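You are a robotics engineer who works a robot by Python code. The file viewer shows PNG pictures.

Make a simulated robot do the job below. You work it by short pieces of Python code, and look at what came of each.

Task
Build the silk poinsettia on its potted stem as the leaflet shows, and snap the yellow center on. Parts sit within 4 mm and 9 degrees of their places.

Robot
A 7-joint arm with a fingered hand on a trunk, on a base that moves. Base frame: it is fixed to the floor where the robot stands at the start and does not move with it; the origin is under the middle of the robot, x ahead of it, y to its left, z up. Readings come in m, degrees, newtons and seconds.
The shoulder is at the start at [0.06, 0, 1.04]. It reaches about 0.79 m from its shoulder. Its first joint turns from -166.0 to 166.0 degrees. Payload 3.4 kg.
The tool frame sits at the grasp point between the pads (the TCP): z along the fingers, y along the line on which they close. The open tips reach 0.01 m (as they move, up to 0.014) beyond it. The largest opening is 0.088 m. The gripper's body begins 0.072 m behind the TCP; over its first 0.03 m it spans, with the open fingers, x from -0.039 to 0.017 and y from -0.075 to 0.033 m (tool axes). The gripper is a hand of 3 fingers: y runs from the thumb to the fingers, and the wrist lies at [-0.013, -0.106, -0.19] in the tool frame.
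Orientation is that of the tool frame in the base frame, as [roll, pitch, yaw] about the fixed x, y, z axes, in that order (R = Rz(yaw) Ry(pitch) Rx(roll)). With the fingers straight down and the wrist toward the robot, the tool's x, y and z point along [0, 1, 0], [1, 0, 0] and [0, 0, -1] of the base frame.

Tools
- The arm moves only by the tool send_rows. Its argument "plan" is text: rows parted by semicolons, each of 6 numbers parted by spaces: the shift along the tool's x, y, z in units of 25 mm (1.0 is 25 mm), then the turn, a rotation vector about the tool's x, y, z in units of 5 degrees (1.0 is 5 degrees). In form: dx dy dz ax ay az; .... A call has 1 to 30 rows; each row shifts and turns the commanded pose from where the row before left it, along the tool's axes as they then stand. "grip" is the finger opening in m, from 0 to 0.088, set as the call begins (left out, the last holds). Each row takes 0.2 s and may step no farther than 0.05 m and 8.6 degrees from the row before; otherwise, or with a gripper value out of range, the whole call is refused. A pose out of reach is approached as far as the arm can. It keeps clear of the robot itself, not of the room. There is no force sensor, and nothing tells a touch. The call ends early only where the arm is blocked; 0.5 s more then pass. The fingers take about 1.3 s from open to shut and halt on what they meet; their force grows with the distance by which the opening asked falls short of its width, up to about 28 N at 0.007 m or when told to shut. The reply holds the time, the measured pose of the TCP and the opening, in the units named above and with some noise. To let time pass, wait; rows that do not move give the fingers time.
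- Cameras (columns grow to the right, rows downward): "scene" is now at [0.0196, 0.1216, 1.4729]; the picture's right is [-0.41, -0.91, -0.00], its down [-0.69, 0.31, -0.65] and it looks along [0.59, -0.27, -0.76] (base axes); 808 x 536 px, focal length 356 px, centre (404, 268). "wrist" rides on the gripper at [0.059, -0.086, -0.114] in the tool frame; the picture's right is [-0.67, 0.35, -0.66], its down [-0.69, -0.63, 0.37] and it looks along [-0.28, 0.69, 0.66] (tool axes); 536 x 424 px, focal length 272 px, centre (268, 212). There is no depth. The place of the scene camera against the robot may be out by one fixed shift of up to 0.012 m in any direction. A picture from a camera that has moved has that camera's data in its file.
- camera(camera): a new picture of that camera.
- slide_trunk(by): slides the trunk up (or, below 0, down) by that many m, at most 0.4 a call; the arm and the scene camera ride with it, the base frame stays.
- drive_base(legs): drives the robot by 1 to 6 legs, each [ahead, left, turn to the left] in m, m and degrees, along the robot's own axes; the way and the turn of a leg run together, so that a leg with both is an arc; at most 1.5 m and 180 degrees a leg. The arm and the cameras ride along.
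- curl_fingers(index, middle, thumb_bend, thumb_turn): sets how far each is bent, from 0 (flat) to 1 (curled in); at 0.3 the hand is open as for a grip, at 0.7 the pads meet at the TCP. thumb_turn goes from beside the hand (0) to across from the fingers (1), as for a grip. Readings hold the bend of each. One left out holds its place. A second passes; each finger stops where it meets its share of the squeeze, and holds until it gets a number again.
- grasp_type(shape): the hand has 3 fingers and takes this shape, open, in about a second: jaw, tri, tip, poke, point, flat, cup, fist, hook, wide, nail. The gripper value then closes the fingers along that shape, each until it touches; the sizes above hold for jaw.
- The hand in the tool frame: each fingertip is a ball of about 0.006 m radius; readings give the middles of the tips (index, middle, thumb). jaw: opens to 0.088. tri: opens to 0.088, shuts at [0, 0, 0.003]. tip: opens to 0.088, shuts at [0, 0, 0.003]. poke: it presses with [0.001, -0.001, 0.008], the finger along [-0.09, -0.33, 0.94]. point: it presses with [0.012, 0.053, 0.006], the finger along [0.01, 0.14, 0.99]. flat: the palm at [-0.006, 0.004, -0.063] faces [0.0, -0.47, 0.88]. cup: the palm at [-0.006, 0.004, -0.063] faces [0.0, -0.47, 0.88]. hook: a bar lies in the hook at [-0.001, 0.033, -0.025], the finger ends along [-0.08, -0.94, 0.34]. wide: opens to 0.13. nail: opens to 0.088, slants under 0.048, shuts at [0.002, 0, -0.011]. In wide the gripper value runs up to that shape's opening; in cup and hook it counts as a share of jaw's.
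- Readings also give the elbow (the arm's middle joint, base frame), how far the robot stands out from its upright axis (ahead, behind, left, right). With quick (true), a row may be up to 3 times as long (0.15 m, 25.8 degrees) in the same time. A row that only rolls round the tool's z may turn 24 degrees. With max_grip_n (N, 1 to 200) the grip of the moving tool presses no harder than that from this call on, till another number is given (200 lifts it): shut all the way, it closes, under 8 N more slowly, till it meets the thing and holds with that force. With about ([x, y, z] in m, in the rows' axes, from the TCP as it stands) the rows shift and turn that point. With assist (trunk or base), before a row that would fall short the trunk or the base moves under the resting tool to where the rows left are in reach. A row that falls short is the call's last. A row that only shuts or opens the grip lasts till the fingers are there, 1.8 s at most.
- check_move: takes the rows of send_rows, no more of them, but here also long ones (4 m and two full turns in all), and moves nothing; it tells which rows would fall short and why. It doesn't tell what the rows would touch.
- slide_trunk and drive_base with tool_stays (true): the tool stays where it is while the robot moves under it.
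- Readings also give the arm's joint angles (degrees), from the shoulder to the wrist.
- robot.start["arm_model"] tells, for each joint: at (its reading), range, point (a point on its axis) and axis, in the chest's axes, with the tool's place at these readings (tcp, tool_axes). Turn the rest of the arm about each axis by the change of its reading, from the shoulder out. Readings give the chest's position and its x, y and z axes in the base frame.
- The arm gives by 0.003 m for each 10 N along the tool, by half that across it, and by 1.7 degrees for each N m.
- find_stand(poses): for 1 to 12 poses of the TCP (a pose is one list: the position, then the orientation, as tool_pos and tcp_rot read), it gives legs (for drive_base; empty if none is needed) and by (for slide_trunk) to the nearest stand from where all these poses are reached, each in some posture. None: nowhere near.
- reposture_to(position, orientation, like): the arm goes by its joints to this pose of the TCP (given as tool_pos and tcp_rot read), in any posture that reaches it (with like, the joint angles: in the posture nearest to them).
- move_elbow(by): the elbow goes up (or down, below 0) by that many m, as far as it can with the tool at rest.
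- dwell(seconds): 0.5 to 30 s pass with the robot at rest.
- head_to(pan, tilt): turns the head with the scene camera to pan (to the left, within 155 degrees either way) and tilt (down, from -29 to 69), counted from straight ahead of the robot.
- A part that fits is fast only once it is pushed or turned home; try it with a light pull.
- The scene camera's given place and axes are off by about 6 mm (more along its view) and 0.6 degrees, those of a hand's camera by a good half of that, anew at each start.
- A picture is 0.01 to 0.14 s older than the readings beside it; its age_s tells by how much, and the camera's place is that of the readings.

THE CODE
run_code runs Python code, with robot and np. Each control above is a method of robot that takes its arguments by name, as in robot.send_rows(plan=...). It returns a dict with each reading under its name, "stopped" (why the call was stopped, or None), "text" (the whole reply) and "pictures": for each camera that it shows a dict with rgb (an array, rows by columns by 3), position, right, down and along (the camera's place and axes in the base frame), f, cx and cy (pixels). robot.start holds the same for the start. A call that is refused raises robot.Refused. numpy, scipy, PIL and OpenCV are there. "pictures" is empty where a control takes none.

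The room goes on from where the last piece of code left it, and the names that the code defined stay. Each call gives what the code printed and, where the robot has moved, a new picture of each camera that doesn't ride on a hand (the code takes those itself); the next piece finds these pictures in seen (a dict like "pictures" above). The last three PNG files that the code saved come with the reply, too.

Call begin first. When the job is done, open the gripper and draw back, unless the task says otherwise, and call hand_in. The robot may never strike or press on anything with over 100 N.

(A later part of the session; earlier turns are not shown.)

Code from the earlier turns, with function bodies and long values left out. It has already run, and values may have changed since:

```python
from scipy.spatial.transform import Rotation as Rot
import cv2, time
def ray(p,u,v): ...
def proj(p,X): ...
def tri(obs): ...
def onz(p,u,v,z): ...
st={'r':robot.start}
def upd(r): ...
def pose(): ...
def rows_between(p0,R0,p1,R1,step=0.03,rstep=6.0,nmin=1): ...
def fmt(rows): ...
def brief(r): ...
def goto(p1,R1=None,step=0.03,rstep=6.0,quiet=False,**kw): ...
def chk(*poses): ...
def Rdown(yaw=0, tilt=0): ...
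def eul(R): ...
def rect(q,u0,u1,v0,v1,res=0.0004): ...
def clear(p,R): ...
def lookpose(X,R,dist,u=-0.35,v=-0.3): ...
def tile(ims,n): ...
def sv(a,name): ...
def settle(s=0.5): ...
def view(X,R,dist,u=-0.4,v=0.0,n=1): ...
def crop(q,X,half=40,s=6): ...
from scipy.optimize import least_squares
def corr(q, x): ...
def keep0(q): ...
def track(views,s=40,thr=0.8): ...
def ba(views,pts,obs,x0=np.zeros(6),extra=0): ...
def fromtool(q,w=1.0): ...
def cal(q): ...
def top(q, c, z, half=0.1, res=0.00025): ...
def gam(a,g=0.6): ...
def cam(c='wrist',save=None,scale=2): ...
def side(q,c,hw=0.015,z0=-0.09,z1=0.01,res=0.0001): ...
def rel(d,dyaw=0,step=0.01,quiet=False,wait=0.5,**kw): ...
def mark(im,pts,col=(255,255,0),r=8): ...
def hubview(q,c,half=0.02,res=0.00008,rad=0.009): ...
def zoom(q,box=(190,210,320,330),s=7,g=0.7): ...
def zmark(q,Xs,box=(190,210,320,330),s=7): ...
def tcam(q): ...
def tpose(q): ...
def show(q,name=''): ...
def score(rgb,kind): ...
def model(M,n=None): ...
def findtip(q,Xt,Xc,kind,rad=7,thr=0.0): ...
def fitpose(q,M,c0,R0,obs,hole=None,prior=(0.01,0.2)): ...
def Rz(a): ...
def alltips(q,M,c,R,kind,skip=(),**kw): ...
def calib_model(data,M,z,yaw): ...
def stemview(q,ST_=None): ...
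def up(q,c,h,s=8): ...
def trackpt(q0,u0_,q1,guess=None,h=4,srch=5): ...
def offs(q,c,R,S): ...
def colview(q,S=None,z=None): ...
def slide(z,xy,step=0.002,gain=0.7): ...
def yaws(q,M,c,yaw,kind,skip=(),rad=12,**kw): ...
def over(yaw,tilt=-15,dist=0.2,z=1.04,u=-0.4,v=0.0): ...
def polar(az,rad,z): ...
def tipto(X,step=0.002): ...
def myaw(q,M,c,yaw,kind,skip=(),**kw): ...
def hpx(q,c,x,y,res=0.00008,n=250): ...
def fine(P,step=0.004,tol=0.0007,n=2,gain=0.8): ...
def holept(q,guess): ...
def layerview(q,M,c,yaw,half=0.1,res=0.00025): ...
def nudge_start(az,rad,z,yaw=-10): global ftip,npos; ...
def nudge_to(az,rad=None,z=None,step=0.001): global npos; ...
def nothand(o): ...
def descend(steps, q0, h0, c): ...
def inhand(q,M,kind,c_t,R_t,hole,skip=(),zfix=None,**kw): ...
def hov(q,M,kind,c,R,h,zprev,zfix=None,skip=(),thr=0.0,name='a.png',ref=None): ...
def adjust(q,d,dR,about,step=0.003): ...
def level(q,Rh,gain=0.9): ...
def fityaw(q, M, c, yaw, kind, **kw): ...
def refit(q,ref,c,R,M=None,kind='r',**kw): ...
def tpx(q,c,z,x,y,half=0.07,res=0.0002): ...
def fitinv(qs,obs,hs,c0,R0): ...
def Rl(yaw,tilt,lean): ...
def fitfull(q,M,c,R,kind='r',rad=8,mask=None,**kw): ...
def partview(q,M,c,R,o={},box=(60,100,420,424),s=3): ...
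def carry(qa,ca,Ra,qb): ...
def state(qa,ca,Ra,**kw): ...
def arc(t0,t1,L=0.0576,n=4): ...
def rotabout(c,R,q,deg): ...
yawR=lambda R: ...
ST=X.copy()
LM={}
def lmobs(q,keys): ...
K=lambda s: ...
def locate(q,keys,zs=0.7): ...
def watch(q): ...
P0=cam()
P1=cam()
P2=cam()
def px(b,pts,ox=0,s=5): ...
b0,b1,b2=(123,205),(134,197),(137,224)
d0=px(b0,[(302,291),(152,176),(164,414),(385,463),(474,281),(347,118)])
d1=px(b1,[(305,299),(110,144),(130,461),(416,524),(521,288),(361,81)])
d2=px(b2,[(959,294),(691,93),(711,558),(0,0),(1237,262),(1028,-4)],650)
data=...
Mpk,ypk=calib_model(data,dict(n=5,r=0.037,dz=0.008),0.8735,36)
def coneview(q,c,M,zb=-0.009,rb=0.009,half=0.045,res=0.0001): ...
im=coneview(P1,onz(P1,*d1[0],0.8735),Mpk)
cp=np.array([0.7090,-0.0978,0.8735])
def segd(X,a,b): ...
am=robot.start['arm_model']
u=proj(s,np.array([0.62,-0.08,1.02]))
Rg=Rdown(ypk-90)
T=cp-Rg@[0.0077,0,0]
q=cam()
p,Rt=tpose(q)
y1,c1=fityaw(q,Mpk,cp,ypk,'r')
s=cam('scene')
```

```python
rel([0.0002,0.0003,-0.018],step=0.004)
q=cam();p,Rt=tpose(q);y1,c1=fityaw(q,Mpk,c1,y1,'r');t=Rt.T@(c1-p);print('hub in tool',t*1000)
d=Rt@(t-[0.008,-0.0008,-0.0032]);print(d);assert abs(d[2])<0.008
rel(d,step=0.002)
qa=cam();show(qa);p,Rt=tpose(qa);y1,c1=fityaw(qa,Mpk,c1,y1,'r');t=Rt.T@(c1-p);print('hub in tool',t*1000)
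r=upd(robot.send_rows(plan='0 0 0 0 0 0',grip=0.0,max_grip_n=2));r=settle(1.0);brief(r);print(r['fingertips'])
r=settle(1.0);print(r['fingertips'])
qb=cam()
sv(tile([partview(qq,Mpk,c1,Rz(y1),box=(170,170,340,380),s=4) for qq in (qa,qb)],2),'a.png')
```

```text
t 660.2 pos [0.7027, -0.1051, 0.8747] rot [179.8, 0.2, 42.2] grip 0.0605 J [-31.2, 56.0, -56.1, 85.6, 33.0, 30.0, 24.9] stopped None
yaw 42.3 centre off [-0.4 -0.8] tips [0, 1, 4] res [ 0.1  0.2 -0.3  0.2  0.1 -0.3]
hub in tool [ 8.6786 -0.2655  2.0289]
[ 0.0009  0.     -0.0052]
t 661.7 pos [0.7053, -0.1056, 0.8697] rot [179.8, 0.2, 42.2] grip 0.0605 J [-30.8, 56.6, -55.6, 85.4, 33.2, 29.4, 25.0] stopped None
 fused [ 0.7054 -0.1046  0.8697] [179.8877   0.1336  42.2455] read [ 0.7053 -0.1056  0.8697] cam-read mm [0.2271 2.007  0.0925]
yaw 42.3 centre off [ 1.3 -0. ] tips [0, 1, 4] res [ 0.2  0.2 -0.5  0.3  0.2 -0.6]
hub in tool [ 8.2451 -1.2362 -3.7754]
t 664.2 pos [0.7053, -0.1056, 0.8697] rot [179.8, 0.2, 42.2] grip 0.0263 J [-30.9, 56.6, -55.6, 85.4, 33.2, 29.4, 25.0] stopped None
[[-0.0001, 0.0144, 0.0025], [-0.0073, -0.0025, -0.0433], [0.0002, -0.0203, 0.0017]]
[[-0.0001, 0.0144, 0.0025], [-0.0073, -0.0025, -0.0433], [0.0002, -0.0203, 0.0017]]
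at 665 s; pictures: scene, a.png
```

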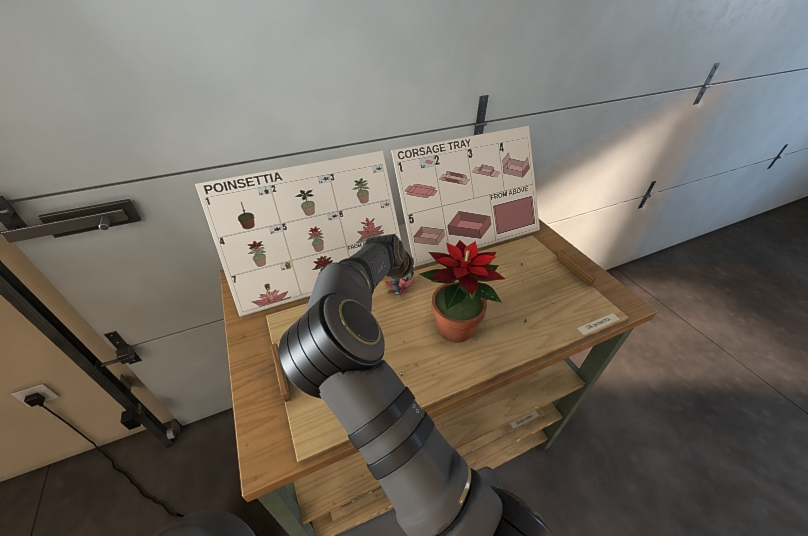

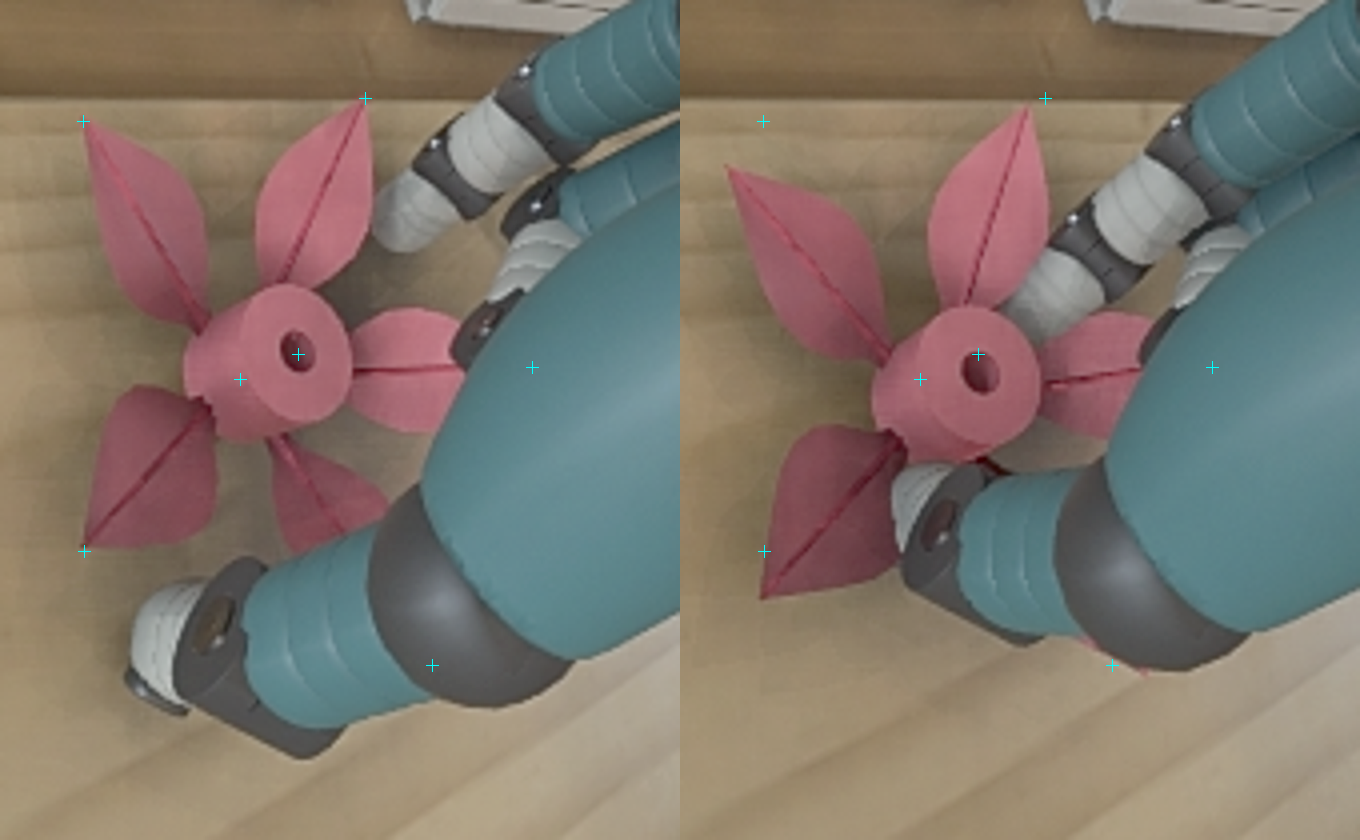

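```python
p,Rt=tpose(qb);ch=Rt.T@(c1-p)+[0,-0.002,-0.001];Rh=Rt.T@Rz(y1+6)
href=np.array([245.0,263.3])
ch,Rh,o=inhand(qb,Mpk,'r',ch,Rh,href,rad=12);ch,Rh,o=inhand(qb,Mpk,'r',ch,Rh,href,rad=6);print('yaw',yawR(Rt@Rh))
rel([0,0,0.008],step=0.002,wait=1.5)
q1=cam();ch,Rh,hh,o=refit(q1,(qb,href),ch,Rh,Mpk)
settle(2.5)
q2=cam();ch,Rh,hh,o=refit(q2,(qb,href),ch,Rh,Mpk)
sv(tile([partview(tcam(q2),Mpk,ch,Rh,o,box=(170,170,340,380),s=4),mark(zoom(q2,(215,240,270,295),12,0.55),[(hh-[215,240])*12])],2),'a.png')
```

```text
hub top (tool) mm [ 6.5719 -2.9803 -3.4131] tilt [ 7.8809 -0.8973] bottom [ 4.7838 -2.7767  9.4617] tips [0, 1, 4] res [-0.2  0.   0.2 -0.3  0.2 -0.4 -0.1  0.2]
hub top (tool) mm [ 6.6077 -3.013  -3.4855] tilt [ 8.0422 -0.8765] bottom [ 4.7829 -2.8141  9.3843] tips [0, 1, 4] res [-0.1  0.   0.1 -0.2  0.1 -0.2 -0.   0.1]
yaw 45.48521574308619
t 668.1 pos [0.7034, -0.104, 0.8789] rot [179.8, 0.2, 42.2] grip 0.0263 J [-31.1, 55.9, -56.2, 85.2, 32.7, 30.4, 25.1] stopped None
hub top (tool) mm [ 6.5359 -2.6888 -2.8691] tilt [ 8.7452 -1.9365] bottom [ 4.5516 -2.2495  9.971 ] tips [0, 1, 4] res [-0.1 -0.   0.   0.2  0.1  0.3 -0.  -0.1]
hub top (tool) mm [ 6.5813 -2.7637 -2.9705] tilt [ 8.7636 -1.8799] bottom [ 4.5929 -2.3372  9.8694] tips [0, 1, 4] res [-0.1 -0.   0.   0.1  0.2  0.3 -0.  -0.1]
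hole [244.625 263.3  ] 0.99 [[-0.0001, 0.0144, 0.0025], [-0.0073, -0.0025, -0.0433], [0.0002, -0.0203, 0.0017]]
hub top (tool) mm [ 6.605  -2.7901 -3.0197] tilt [ 8.7813 -1.7082] bottom [ 4.6126 -2.4025  9.8208] tips [0, 1, 4] res [-0.  -0.  -0.   0.2  0.1  0.3 -0.  -0.2]
hub top (tool) mm [ 6.5204 -2.6698 -2.8357] tilt [ 8.7621 -1.9368] bottom [ 4.5323 -2.2303 10.0039] tips [0, 1, 4] res [-0.1 -0.   0.1  0.1  0.2  0.3 -0.  -0.1]
hole [244.625 263.3  ] 0.99 [[-0.0001, 0.0144, 0.0025], [-0.0073, -0.0025, -0.0433], [0.0002, -0.0203, 0.0017]]
at 671 s; pictures: scene, a.png
```

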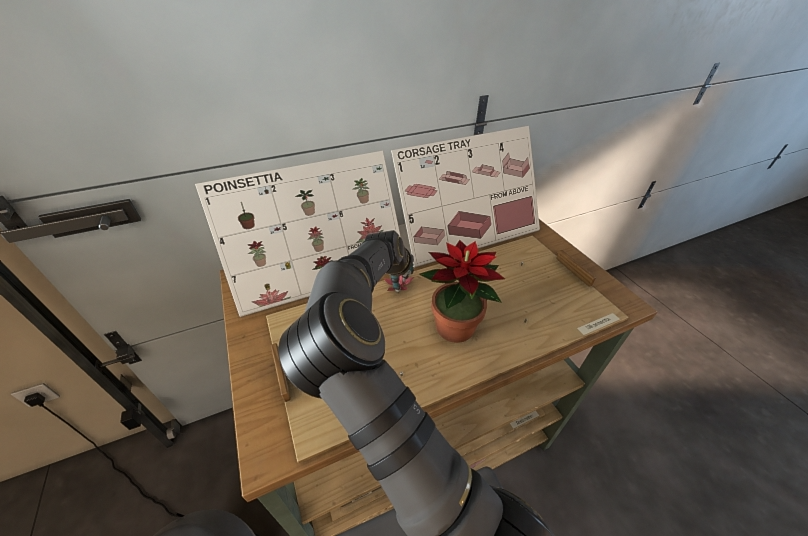

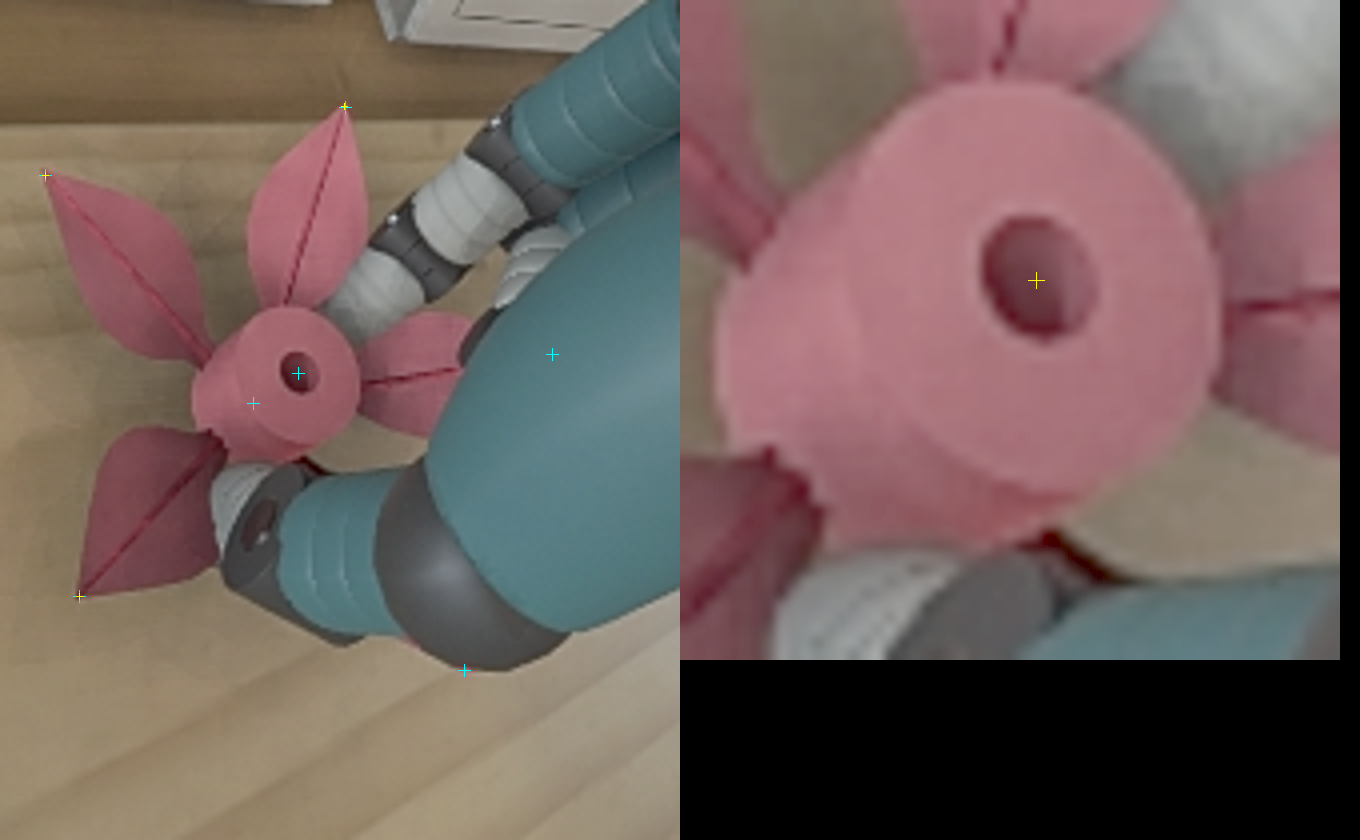

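```python
href=np.array([244.9,263.1]);qb=q2
Rw=tpose(q2)[1]@Rh
Rp=Rz(46.5)@Rh.T          # tool orientation that makes the layer level at 46.5 degrees
print(eul(Rp));b_t=ch-0.013*Rh[:,2]
Th=np.array([ST[0],ST[1],1.125])-Rp@b_t
chk(([0.70,-0.10,1.0],Rg),([0.69,-0.09,1.135],Rg),(Th,Rp),(Th-[0,0,0.07],Rp))
rel([0,0,0.03],step=0.005,quiet=True,wait=0)
goto([0.70,-0.10,1.0],step=0.01,quiet=True);goto([0.69,-0.09,1.135],step=0.01)
q=cam();ch,Rh,hh,o=refit(q,(qb,href),ch,Rh,Mpk)
```

```text
[np.float64(-178.03972686747048), np.float64(-8.796658721739881), np.float64(42.83173886475611)]
every row is in reach
fingertips at the last pose, as now bent (base frame): [[0.561, -0.187, 1.06], [0.539, -0.184, 1.104], [0.537, -0.161, 1.062]]
t 678.1 pos [0.6892, -0.0908, 1.1341] rot [179.8, 0.2, 42.2] grip 0.0263 J [-32.1, 39.9, -70.0, 59.8, 22.5, 67.4, 25.6] stopped None
hub top (tool) mm [ 6.4061 -1.9423 -2.3274] tilt [10.4374 -3.0951] bottom [ 4.0379 -1.2401 10.4358] tips [0, 1, 4] res [-0.3 -0.   0.2  0.   0.4  0.2 -0.1 -0.1]
hub top (tool) mm [ 6.3985 -1.9148 -2.301 ] tilt [10.458  -3.0742] bottom [ 4.0257 -1.2173 10.4615] tips [0, 1, 4] res [-0.3 -0.   0.2  0.1  0.4  0.3 -0.1 -0.1]
hole [244.775 262.6  ] 0.95 [[-0.0001, 0.0144, 0.0025], [-0.0073, -0.0025, -0.0433], [0.0002, -0.0203, 0.0017]]
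at 678 s; pictures: scene
```

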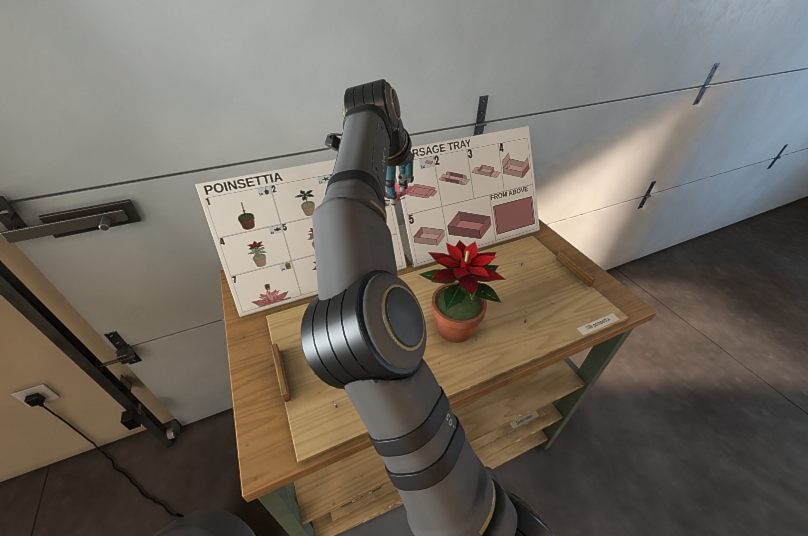

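```python
Rp=Rz(46.5)@Rh.T;print(eul(Rp))
goto([0.60,-0.14,1.135],Rp,step=0.01,rstep=1.2,quiet=True)
V=[]
for d in [(-0.02,-0.06),(-0.06,-0.04),(-0.06,0.02)]:
    P=np.array([ST[0],ST[1],0])+Rg@[d[0],d[1],0];P[2]=1.125
    goto(P,Rp,step=0.01,rstep=1.2,quiet=True);settle()
    q=cam();show(q);V.append(q);ch,Rh,hh,o=refit(q,(qb,href),ch,Rh,Mpk)
ims=[]
for q in V:
    im,rt=side(q,ST,0.02,-0.05,0.01,0.0001);im=gam(im,0.7)
    for x in (175,225):
        for y in range(100,330,20): cv2.circle(im,(x,y),1,(255,0,255),-1)
    ims.append(mark(im,[(200,100),(200,330)]));print(rt,q['position'])
sv(tile(ims,3),'a.png');sv(tile([zoom(q,(0,100,340,424),1.0.__int__()) for q in V],3),'b.png')
```

```text
[np.float64(-176.8717703759054), np.float64(-10.516979261454605), np.float64(42.50506481858862)]
 fused [ 0.4947 -0.137   1.1256] [-176.6409  -10.743    42.3475] read [ 0.4945 -0.137   1.1255] cam-read mm [0.4664 0.096  0.1694]
hub top (tool) mm [ 7.0442 -3.9692 -4.0232] tilt [28.9007 -4.9603] bottom [ 0.4868 -2.8437  7.1453] tips [1, 2] res [ 0.1 -0.   0.   0.1 -0.  -0. ]
hub top (tool) mm [ 7.5505 -4.7548 -5.1461] tilt [31.0928 -4.135 ] bottom [ 0.4957 -3.8165  5.7328] tips [1, 2] res [ 0. -0. -0.  0. -0. -0.]
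hole [244.275 263.975] 0.98 [[-0.0004, 0.0129, 0.0019], [-0.0073, -0.0025, -0.0433], [-0.0002, -0.0192, 0.0013]]
 fused [ 0.4813 -0.1818  1.1233] [-177.0468  -10.5531   42.8097] read [ 0.4816 -0.1829  1.1223] cam-read mm [-0.6396  2.2178  2.0001]
hub top (tool) mm [ 6.5044 -3.1552 -2.778 ] tilt [13.2066 -2.7077] bottom [ 3.5079 -2.5408  9.8571] tips [1, 2, 4] res [ 0.1 -0.1  0.3 -0.2  0.5 -0.2 -0.3  0.2]
hub top (tool) mm [ 6.4715 -3.157  -2.7395] tilt [12.6852 -3.057 ] bottom [ 3.5933 -2.4634  9.9189] tips [1, 2, 4] res [ 0.1 -0.3  0.3 -0.2  0.5 -0.5 -0.3  0.3]
hole [244.275 263.975] 0.97 [[-0.0004, 0.0129, 0.0019], [-0.0073, -0.0025, -0.0433], [-0.0002, -0.0192, 0.0013]]
 fused [ 0.5215 -0.2238  1.1279] [-176.8571  -10.5073   42.3192] read [ 0.5209 -0.2244  1.1274] cam-read mm [1.219  1.2743 0.9543]
hub top (tool) mm [ 6.1445 -2.5438 -1.914 ] tilt [ 8.2615 -1.2467] bottom [ 4.27   -2.2609 10.947 ] tips [2, 4] res [ 0.  -0.   0.1 -0.  -0.   0. ]
hub top (tool) mm [ 6.1678 -2.5805 -1.9727] tilt [ 7.8165 -0.9822] bottom [ 4.3943 -2.3576 10.9038] tips [2, 4] res [ 0. -0.  0. -0. -0.  0.]
hole [244.15  263.975] 0.98 [[-0.0004, 0.0129, 0.0019], [-0.0073, -0.0025, -0.0433], [-0.0002, -0.0192, 0.0013]]
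[-0.8007 -0.5991  0.    ] [ 0.4703 -0.0604  1.2505]
[-0.5627 -0.8267  0.    ] [ 0.456  -0.1045  1.2476]
[-0.3927 -0.9197  0.    ] [ 0.4972 -0.1465  1.2524]
at 688 s; pictures: scene, a.png, b.png
```

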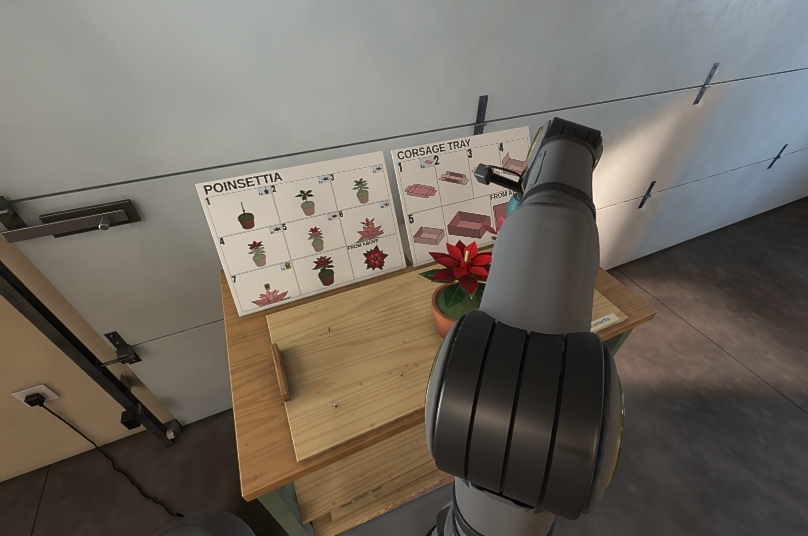

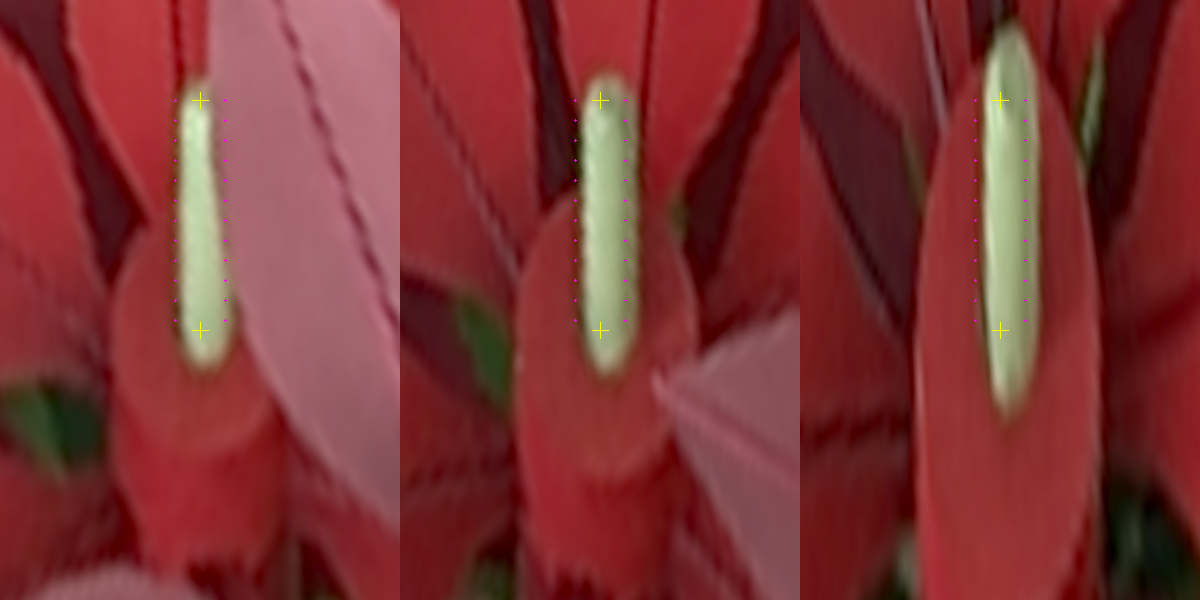

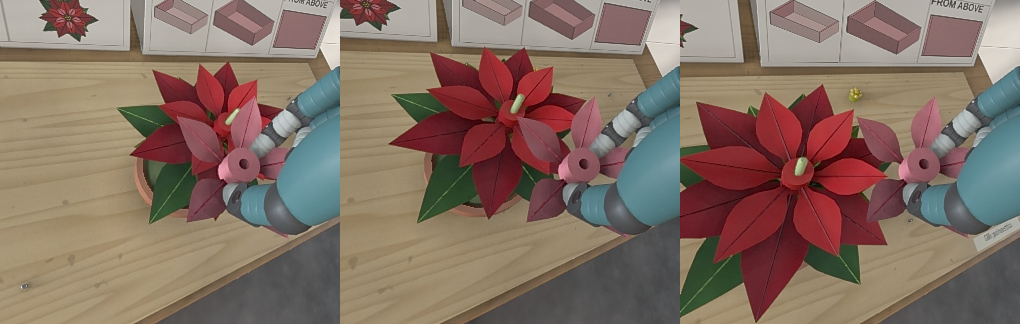

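```python
q=V[2]
ch=np.array([0.0065,-0.0028,-0.0028]);Rh=Rp.T@Rz(46.5)
ch,Rh,o=inhand(q,Mpk,'r',ch,Rh,hh,rad=10,skip=(2,3));ch,Rh,o=inhand(q,Mpk,'r',ch,Rh,hh,rad=5,skip=(2,3))
obs=[]
for qq,(x,y) in zip(V,[(205,107),(208,107),(210,95)]):
    d=ST-qq['position'];d[2]=0;d/=np.linalg.norm(d);rt=np.array([d[1],-d[0],0])
    X=ST+(x-200)*1e-4*rt+np.array([0,0,-(y-97)*1e-4]);obs.append((qq,*proj(qq,X)))
X,res=tri(obs);print(X,res,ST)
for qq,ks in zip(V,['dr0 dr1 dr5 dg2 dg1','dr0 dr1 dr5 dg2 dg1 dr2','dr0 dr1 dr5 dr3 dg3 dr2']): locate(qq,K(ks))
im=partview(tcam(q),Mpk,ch,Rh,o,box=(160,170,330,380),s=4)
t=tcam(q);im2=zoom(q,(215,240,270,295),12,0.55)
ring=[(proj(t,ch+Rh@[rr*np.cos(a),rr*np.sin(a),z])-[215,240])*12 for rr,z in [(0.009,0),(0.009,-0.013),(0.0028,0)] for a in np.arange(0,6.28,0.25)]
sv(tile([im,mark(im2,ring,r=1)],2),'a.png')
```

```text
hub top (tool) mm [ 6.3539 -2.8676 -2.3829] tilt [10.9527 -2.1187] bottom [ 3.8688 -2.3868 10.3683] tips [4] res [ 0. -0. -0.  0.]
hub top (tool) mm [ 6.3007 -2.7856 -2.266 ] tilt [11.0712 -1.8227] bottom [ 3.7888 -2.372  10.4822] tips [4] res [ 0. -0. -0.  0.]
[ 0.5528 -0.1714  1.0758] [array([-0. , -0.1]), array([0., 0.]), array([0. , 0.1])] [ 0.5523 -0.17    1.0784]
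shift mm [-0.19 -0.72 -0.05] res [ 0.2 -0.1  0.5 -0.3  0.1  1.2 -0.3  0.2 -0.7 -0.5]
shift mm [ 0.05 -0.8  -0.89] res [ 0.3  0.6  0.6 -0.2 -0.3 -0.3 -1.2  0.5 -1.2 -0.6  1.8 -0. ]
shift mm [-0.51 -0.64  1.63] res [ 0.6 -0.1 -0.3  0.4 -0.7 -0.2  0.   0.2]
at 688 s; pictures: a.png
```

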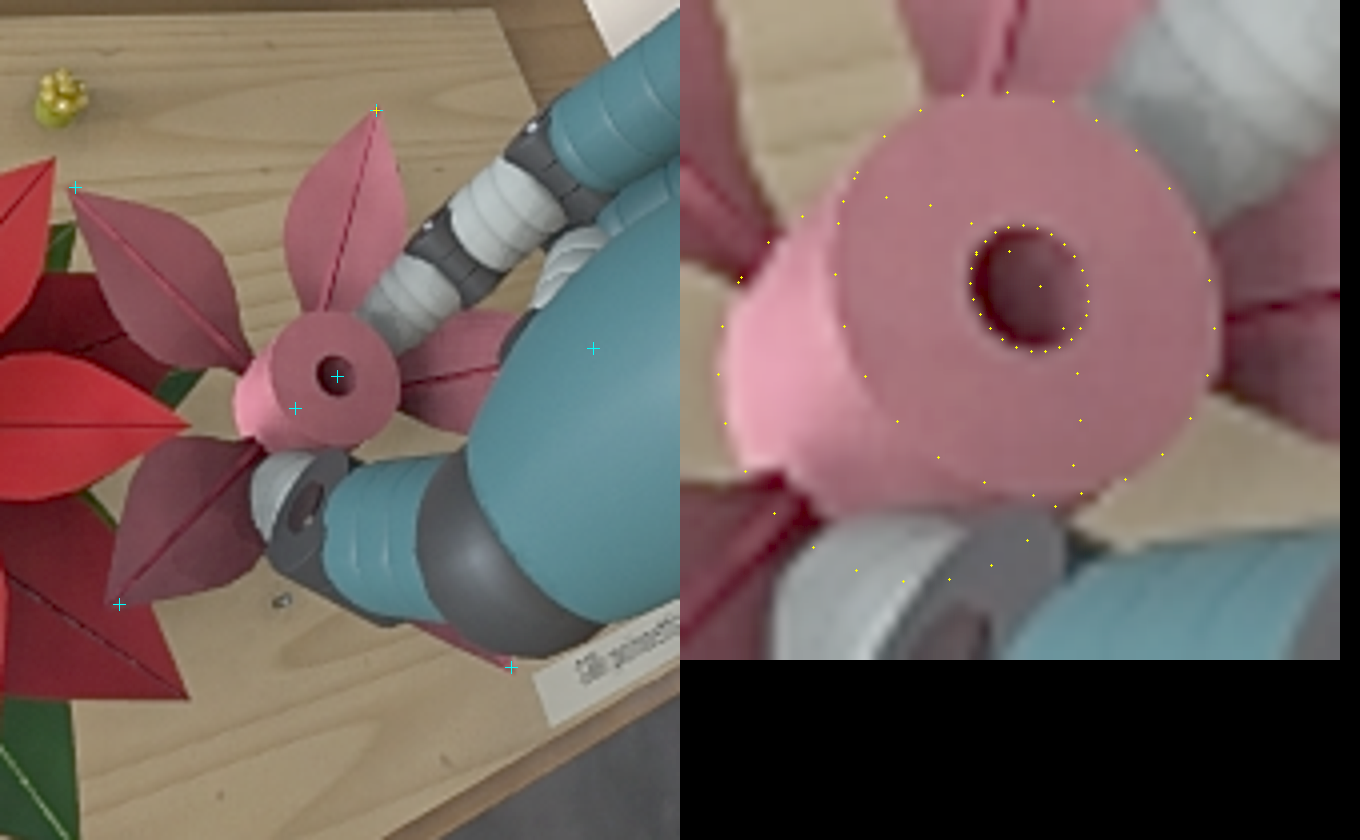

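```python
def fitman(q,M,c_t,R_t,o,hole):
    t=tcam(q);Pm=model(M)
    def f(x):
        R=Rot.from_rotvec(x[3:]).as_matrix()@R_t;c=c_t+x[:3]
        return np.r_[np.ravel([proj(t,c+R@Pm[k])-uv for k,uv in o.items()]),2*(proj(t,c)-hole),x[:3]*10,x[3:]*0.5]
    s=least_squares(f,np.zeros(6),x_scale=[.001]*3+[.01]*3);c=c_t+s.x[:3];R=Rot.from_rotvec(s.x[3:]).as_matrix()@R_t
    ax=R[:,2];print('hub top',c*1000,'tilt',np.degrees(ax[:2]),'bottom',(c-0.013*ax)*1000,'res',np.round(s.fun[:-6],1));return c,R
oman={0:np.array([176.6,216.6]),1:np.array([186.6,321.2]),2:np.array([288.3,338.3]),4:np.array([254.1,197.4])}
ch,Rh=fitman(q,Mpk,ch,Rh,oman,hh)
b_t=ch-0.013*Rh[:,2];Rp=Rz(46.5)@Rh.T;print(eul(Rp));qref=q;h0=hh.copy()
ST2=ST+[-0.0001,-0.0009,0]
goto(np.array([ST2[0],ST2[1],1.115])-Rp@b_t,Rp,step=0.008,rstep=1.2,quiet=True)
rel([0,0,-0.018],step=0.005)
q=cam();show(q)
def watch(q):
    h,sc=trackpt(qref,h0-[0,1],q,h=5,srch=5);print('hole moved',(h+[0,1]-h0).round(1),round(sc,2),st['r']['fingertips']);return np.linalg.norm(h+[0,1]-h0),sc
watch(q);S=locate(q,K('dr0 dr1 dr2 dg1 dg2 dr5'));offs(q,ch,Rh,S)
im,rt=stemview(q,S);print(rt)
sv(tile([im[:800],partview(tcam(q),Mpk,ch,Rh,box=(160,170,330,370),s=4)],2),'a.png')
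```

```text
hub top [ 7.1445 -4.0928 -3.9952] tilt [13.3327 -2.1296] bottom [ 4.1194 -3.6096  8.6387] res [ 0.3  0.  -0.1  0.   0.3 -0.1  0.1 -0.2 -0.3  0.1]
[np.float64(-177.80970578832395), np.float64(-13.45610581092947), np.float64(42.677931954750676)]
t 691.9 pos [0.5514, -0.1767, 1.1026] rot [-177.6, -13.2, 42.8] grip 0.0229 J [-74.1, 14.0, -112.7, 104.0, 23.1, 46.0, 5.7] stopped None
 fused [ 0.5513 -0.1767  1.1032] [-177.6155  -13.2166   42.7885] read [ 0.5514 -0.1767  1.1026] cam-read mm [-0.1233  0.0169  1.1237]
hole moved [ 0.  -0.1] 0.99 [[-0.0004, 0.0129, 0.0019], [-0.0073, -0.0025, -0.0433], [-0.0002, -0.0192, 0.0013]]
shift mm [-1.04  0.12  0.48] res [-0.   0.3  0.5 -0.3 -1.1 -0.1  0.   0.2]
bottom [ 0.553  -0.1697  1.0958] stem-bottom mm [ -1.7195  -0.1897 -16.9699] part rpy [ 0.2046  0.2263 46.6557]
[-0.9135 -0.4069  0.    ]
at 692 s; pictures: scene, a.png
```

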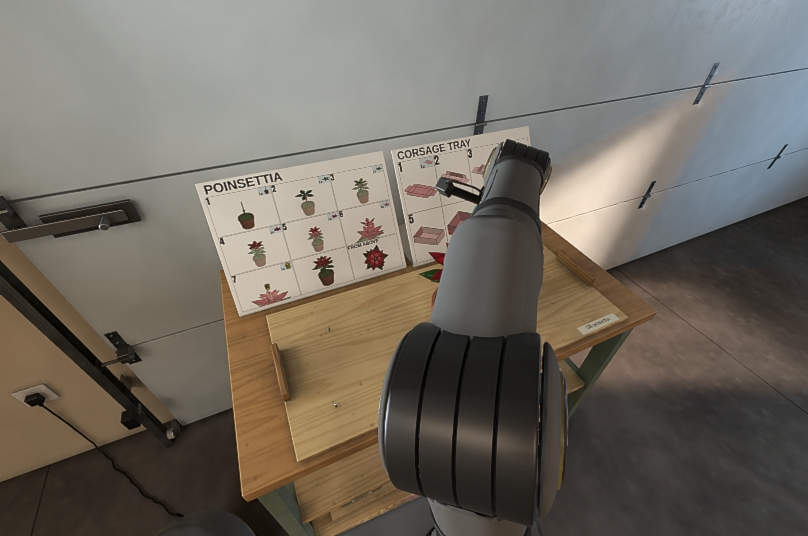

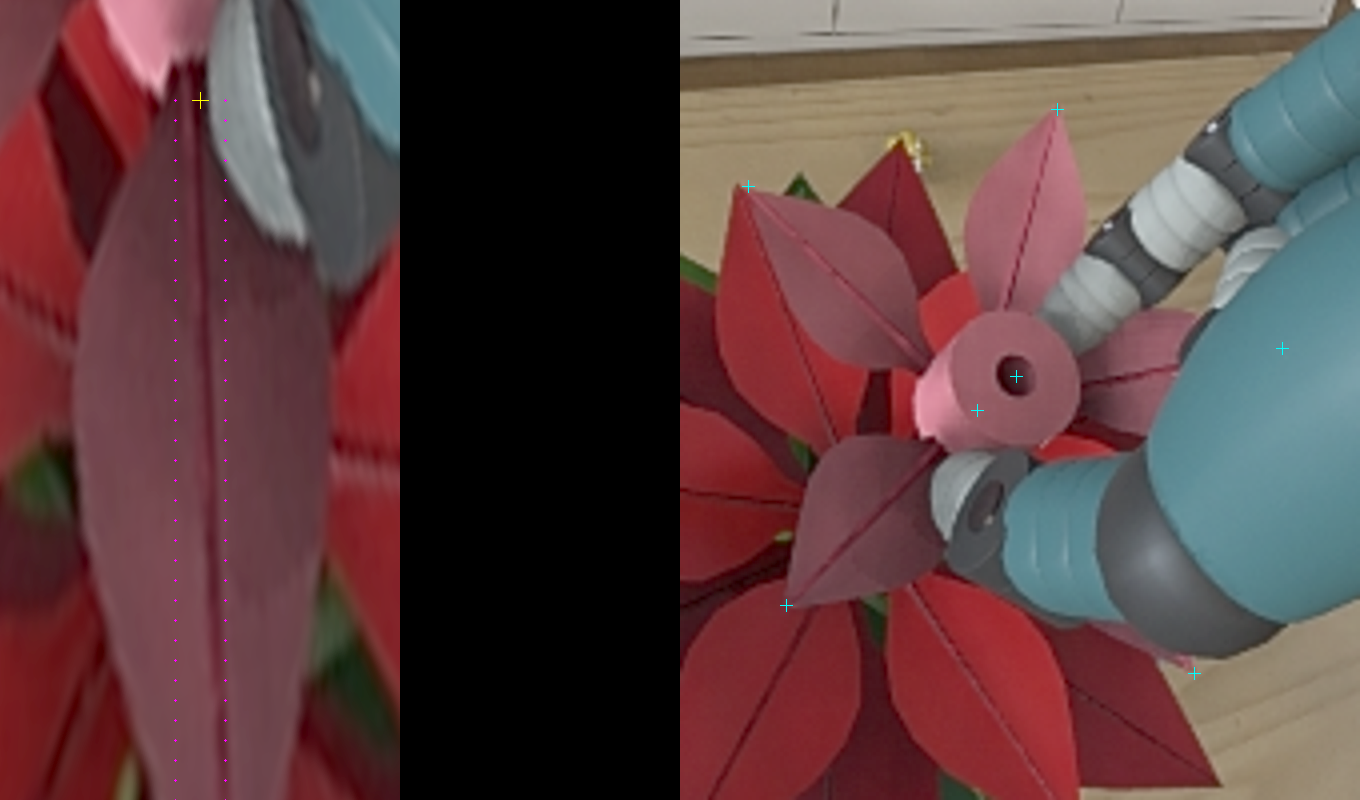

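```python
b_t=np.array([0.0040,-0.0032,0.0092])
def sb(q,ks='dr0 dr1 dr2 dg1 dg2 dr5'):
    S=locate(q,K(ks));p,Rt=tpose(q);d=S-p-Rt@b_t;print('   stem - bottom',(d*1000).round(1));return d
rel([-0.002,0.0001,-0.008],step=0.002,quiet=True);q=cam();watch(q);d=sb(q)
rel([d[0]*0.8,d[1]*0.8,-0.004],step=0.002,quiet=True);q=cam();watch(q);d=sb(q)
im=zoom(q,(0,100,400,424),3)
sv(mark(im,[(proj(q,v[0])-[0,100])*3 for v in LM.values()],r=4),'a.png')
```

```text
hole moved [ 0.  -0.1] 0.99 [[-0.0004, 0.0129, 0.0019], [-0.0073, -0.0025, -0.0433], [-0.0002, -0.0192, 0.0013]]
shift mm [ 0.49 -1.14  1.24] res [ 0.1  0.4  0.6 -0.3 -1.2 -0.1 -0.2  0.5]
   stem - bottom [ 0.1  0.4 -8.4]
hole moved [-0.1 -0.1] 0.99 [[-0.0004, 0.0129, 0.0019], [-0.0073, -0.0025, -0.0433], [-0.0002, -0.0192, 0.0013]]
shift mm [-0.53 -0.17  1.56] res [ 0.   0.3  0.6 -0.4 -1.1 -0.  -0.2  0.7]
   stem - bottom [ 0.  -0.3 -3.6]
at 695 s; pictures: scene, a.png
```

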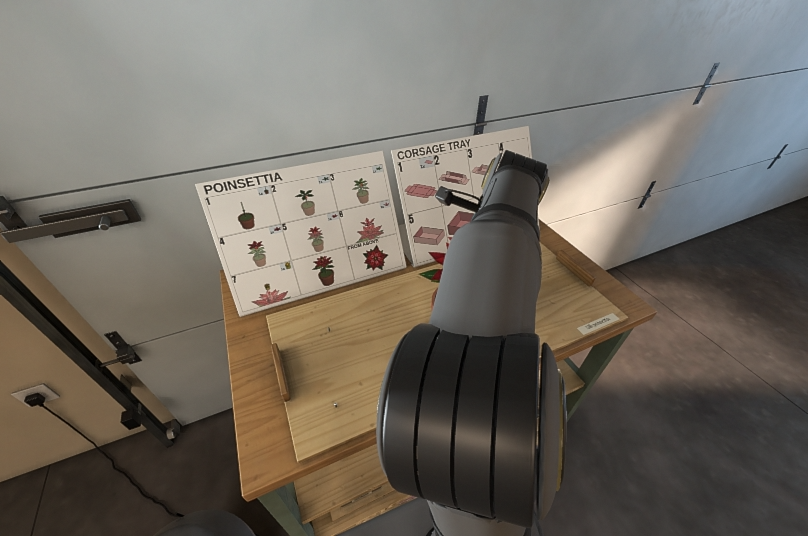

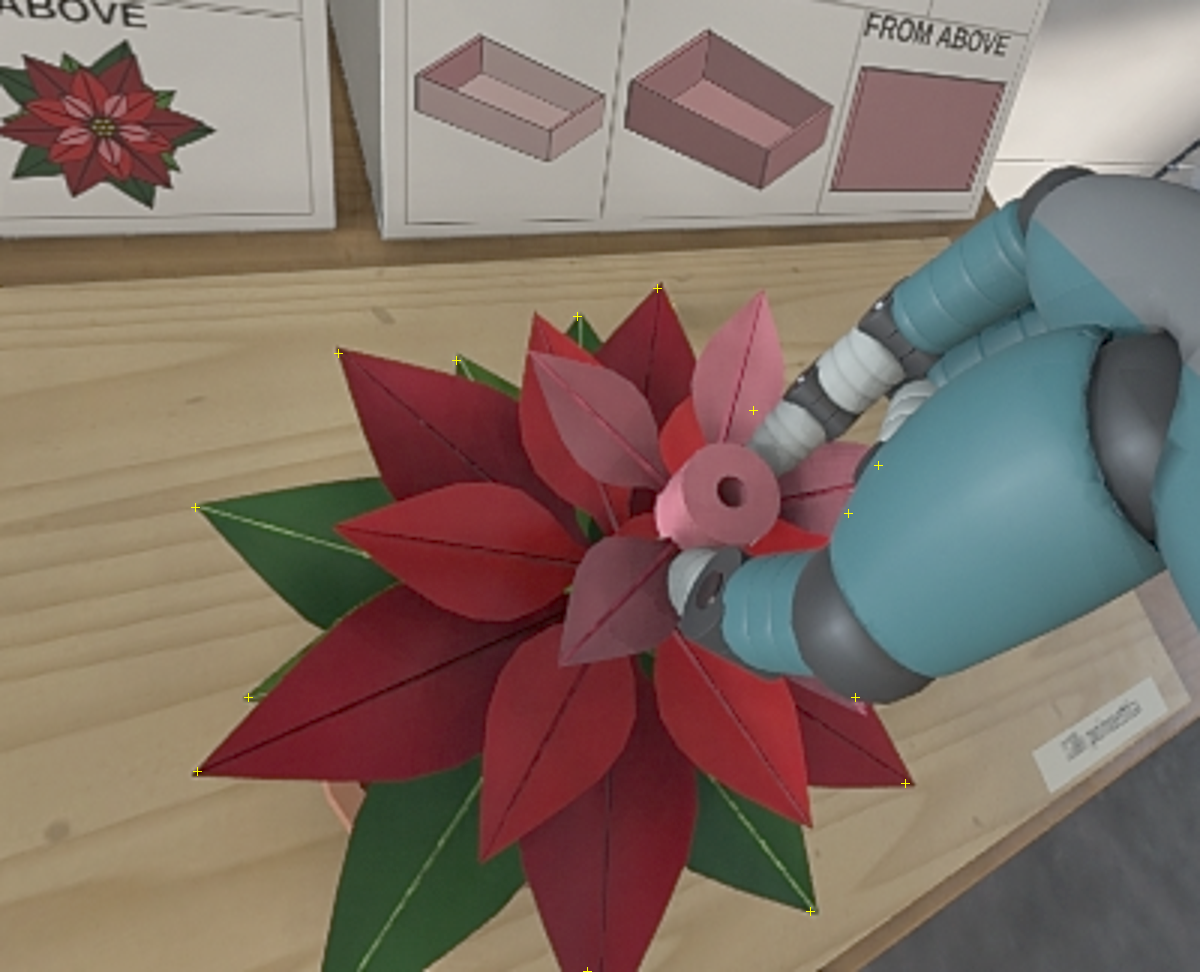

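```python
ims=[]
for s in (0.004,0.003,0.003,0.003,0.004):
    rel([0,0,-s],step=0.001,quiet=True);q=cam();m,sc=watch(q);d=sb(q,'dr0 dr1 dr3 dg1 dg3 dr5')
    ims.append(zoom(q,(205,230,275,300),6,0.6))
    if m>1.5:break
sv(tile(ims,3),'a.png')
```

```text
hole moved [-0.1 -0.1] 0.99 [[-0.0004, 0.0129, 0.0019], [-0.0073, -0.0025, -0.0433], [-0.0002, -0.0192, 0.0013]]
shift mm [-0.31 -0.1   1.63] res [ 0.1  0.4  0.9 -0.3 -0.4 -0.3 -1.3 -0.1  0.2  0.5 -0.2  0.1]
   stem - bottom [-0.1 -0.2  0.4]
hole moved [ 0.8 -0.6] 0.98 [[-0.0004, 0.0129, 0.0019], [-0.0073, -0.0025, -0.0433], [-0.0002, -0.0181, 0.0022]]
shift mm [-0.88 -0.17  0.75] res [ 0.   0.1  0.7 -0.3 -0.4 -0.1 -1.  -0.2  0.2  0.5 -0.1  0.3]
   stem - bottom [ 0.3 -0.7  3.6]
hole moved [ 0.2 -0.5] 0.98 [[-0.0004, 0.0129, 0.0019], [-0.0073, -0.0025, -0.0433], [-0.0002, -0.0181, 0.0022]]
shift mm [ 0.71 -0.72  1.74] res [ 0.1  0.3  0.7 -0.5 -0.6 -0.1 -1.4 -0.2  0.2  0.7 -0.   0.4]
   stem - bottom [-0.1 -0.8  5.7]
hole moved [ 0.6 -0.8] 0.94 [[-0.0004, 0.0129, 0.0019], [-0.0073, -0.0025, -0.0433], [-0.0002, -0.0181, 0.0022]]
shift mm [-0.18 -0.23  1.02] res [ 0.   0.1  0.8 -0.6 -0.5  0.  -1.2 -0.2  0.2  0.8 -0.   0.4]
   stem - bottom [-0.1 -0.7  9.6]
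hole moved [ 1.6 -1.1] 0.69 [[-0.0004, 0.0129, 0.0019], [-0.0073, -0.0025, -0.0433], [-0.0002, -0.0181, 0.0022]]
shift mm [-0.1  -0.41  0.9 ] res [ 0.4  0.   0.6 -0.9 -0.7  0.5 -1.1 -0.4 -0.1  1.2  0.3  0.4]
   stem - bottom [-0.4 -1.  13.5]
at 704 s; pictures: scene, a.png
```

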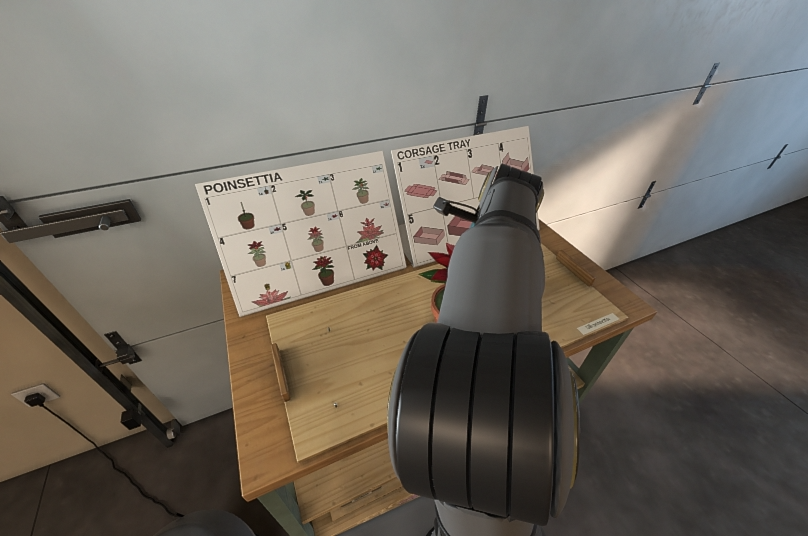

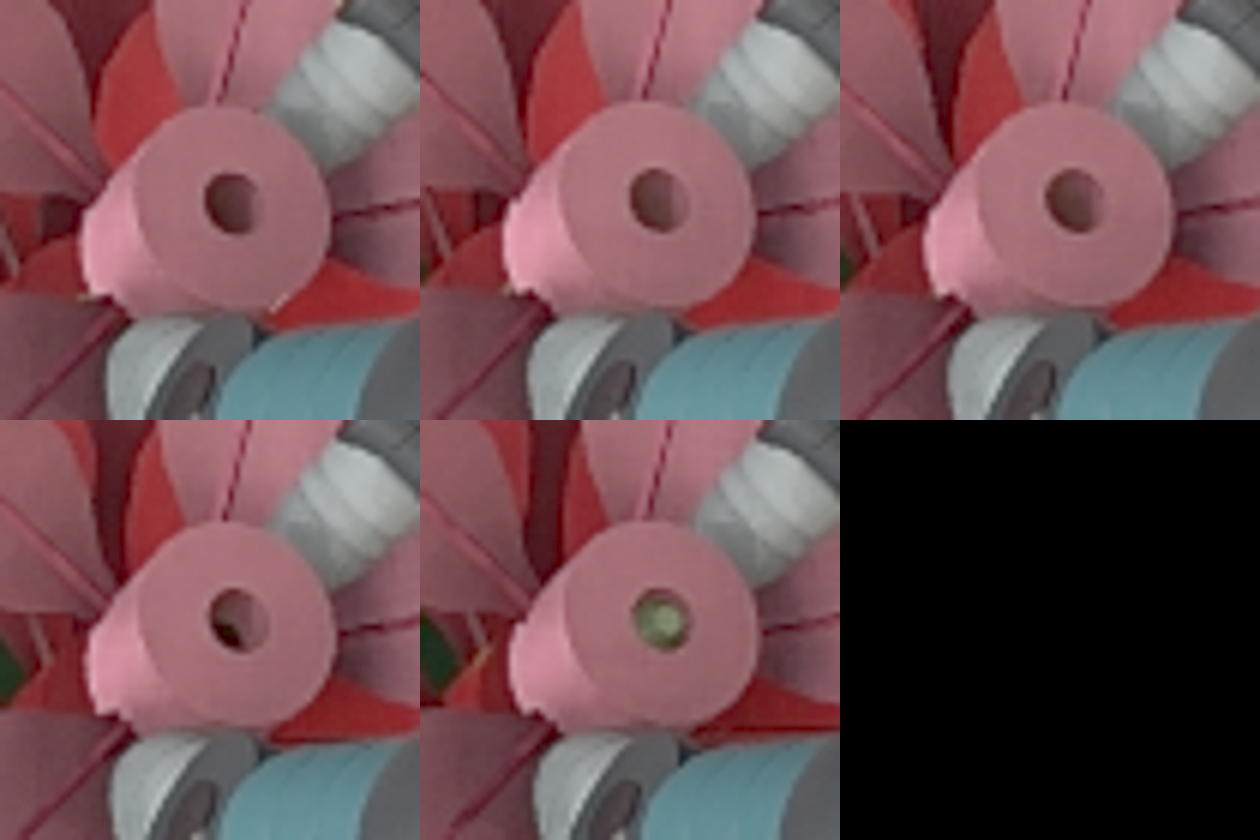

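```python
rel([-0.0002,-0.0003,-0.0075],step=0.001,quiet=True);qa=cam();d=sb(qa,'dr0 dr1 dr3 dg1 dg3 dr5');print(st['r']['fingertips'])
r=upd(robot.send_rows(plan='0 0 0 0 0 0',grip=0.048));r=settle(0.8);brief(r);print(r['fingertips'])
qb2=cam()
sv(tile([zoom(qq,(140,160,320,380),4) for qq in (qa,qb2)],2),'a.png')
```

```text
shift mm [-0.19  0.08  1.4 ] res [ 0.1  0.1  0.7 -0.8 -0.6  0.4 -1.  -0.2 -0.1  1.   0.2  0.3]
   stem - bottom [ 0.2 -0.4 21.2]
[[-0.0004, 0.0129, 0.0019], [-0.0073, -0.0025, -0.0433], [-0.0002, -0.0181, 0.0022]]
t 707.8 pos [0.5494, -0.1773, 1.0663] rot [-177.7, -13.3, 42.8] grip 0.0487 J [-75.4, 12.4, -111.8, 110.3, 22.6, 38.9, 5.3] stopped None
[[0.0007, 0.0297, 0.0026], [-0.0075, -0.0031, -0.0387], [-0.0001, -0.0317, 0.0025]]
at 708 s; pictures: scene, a.png
```

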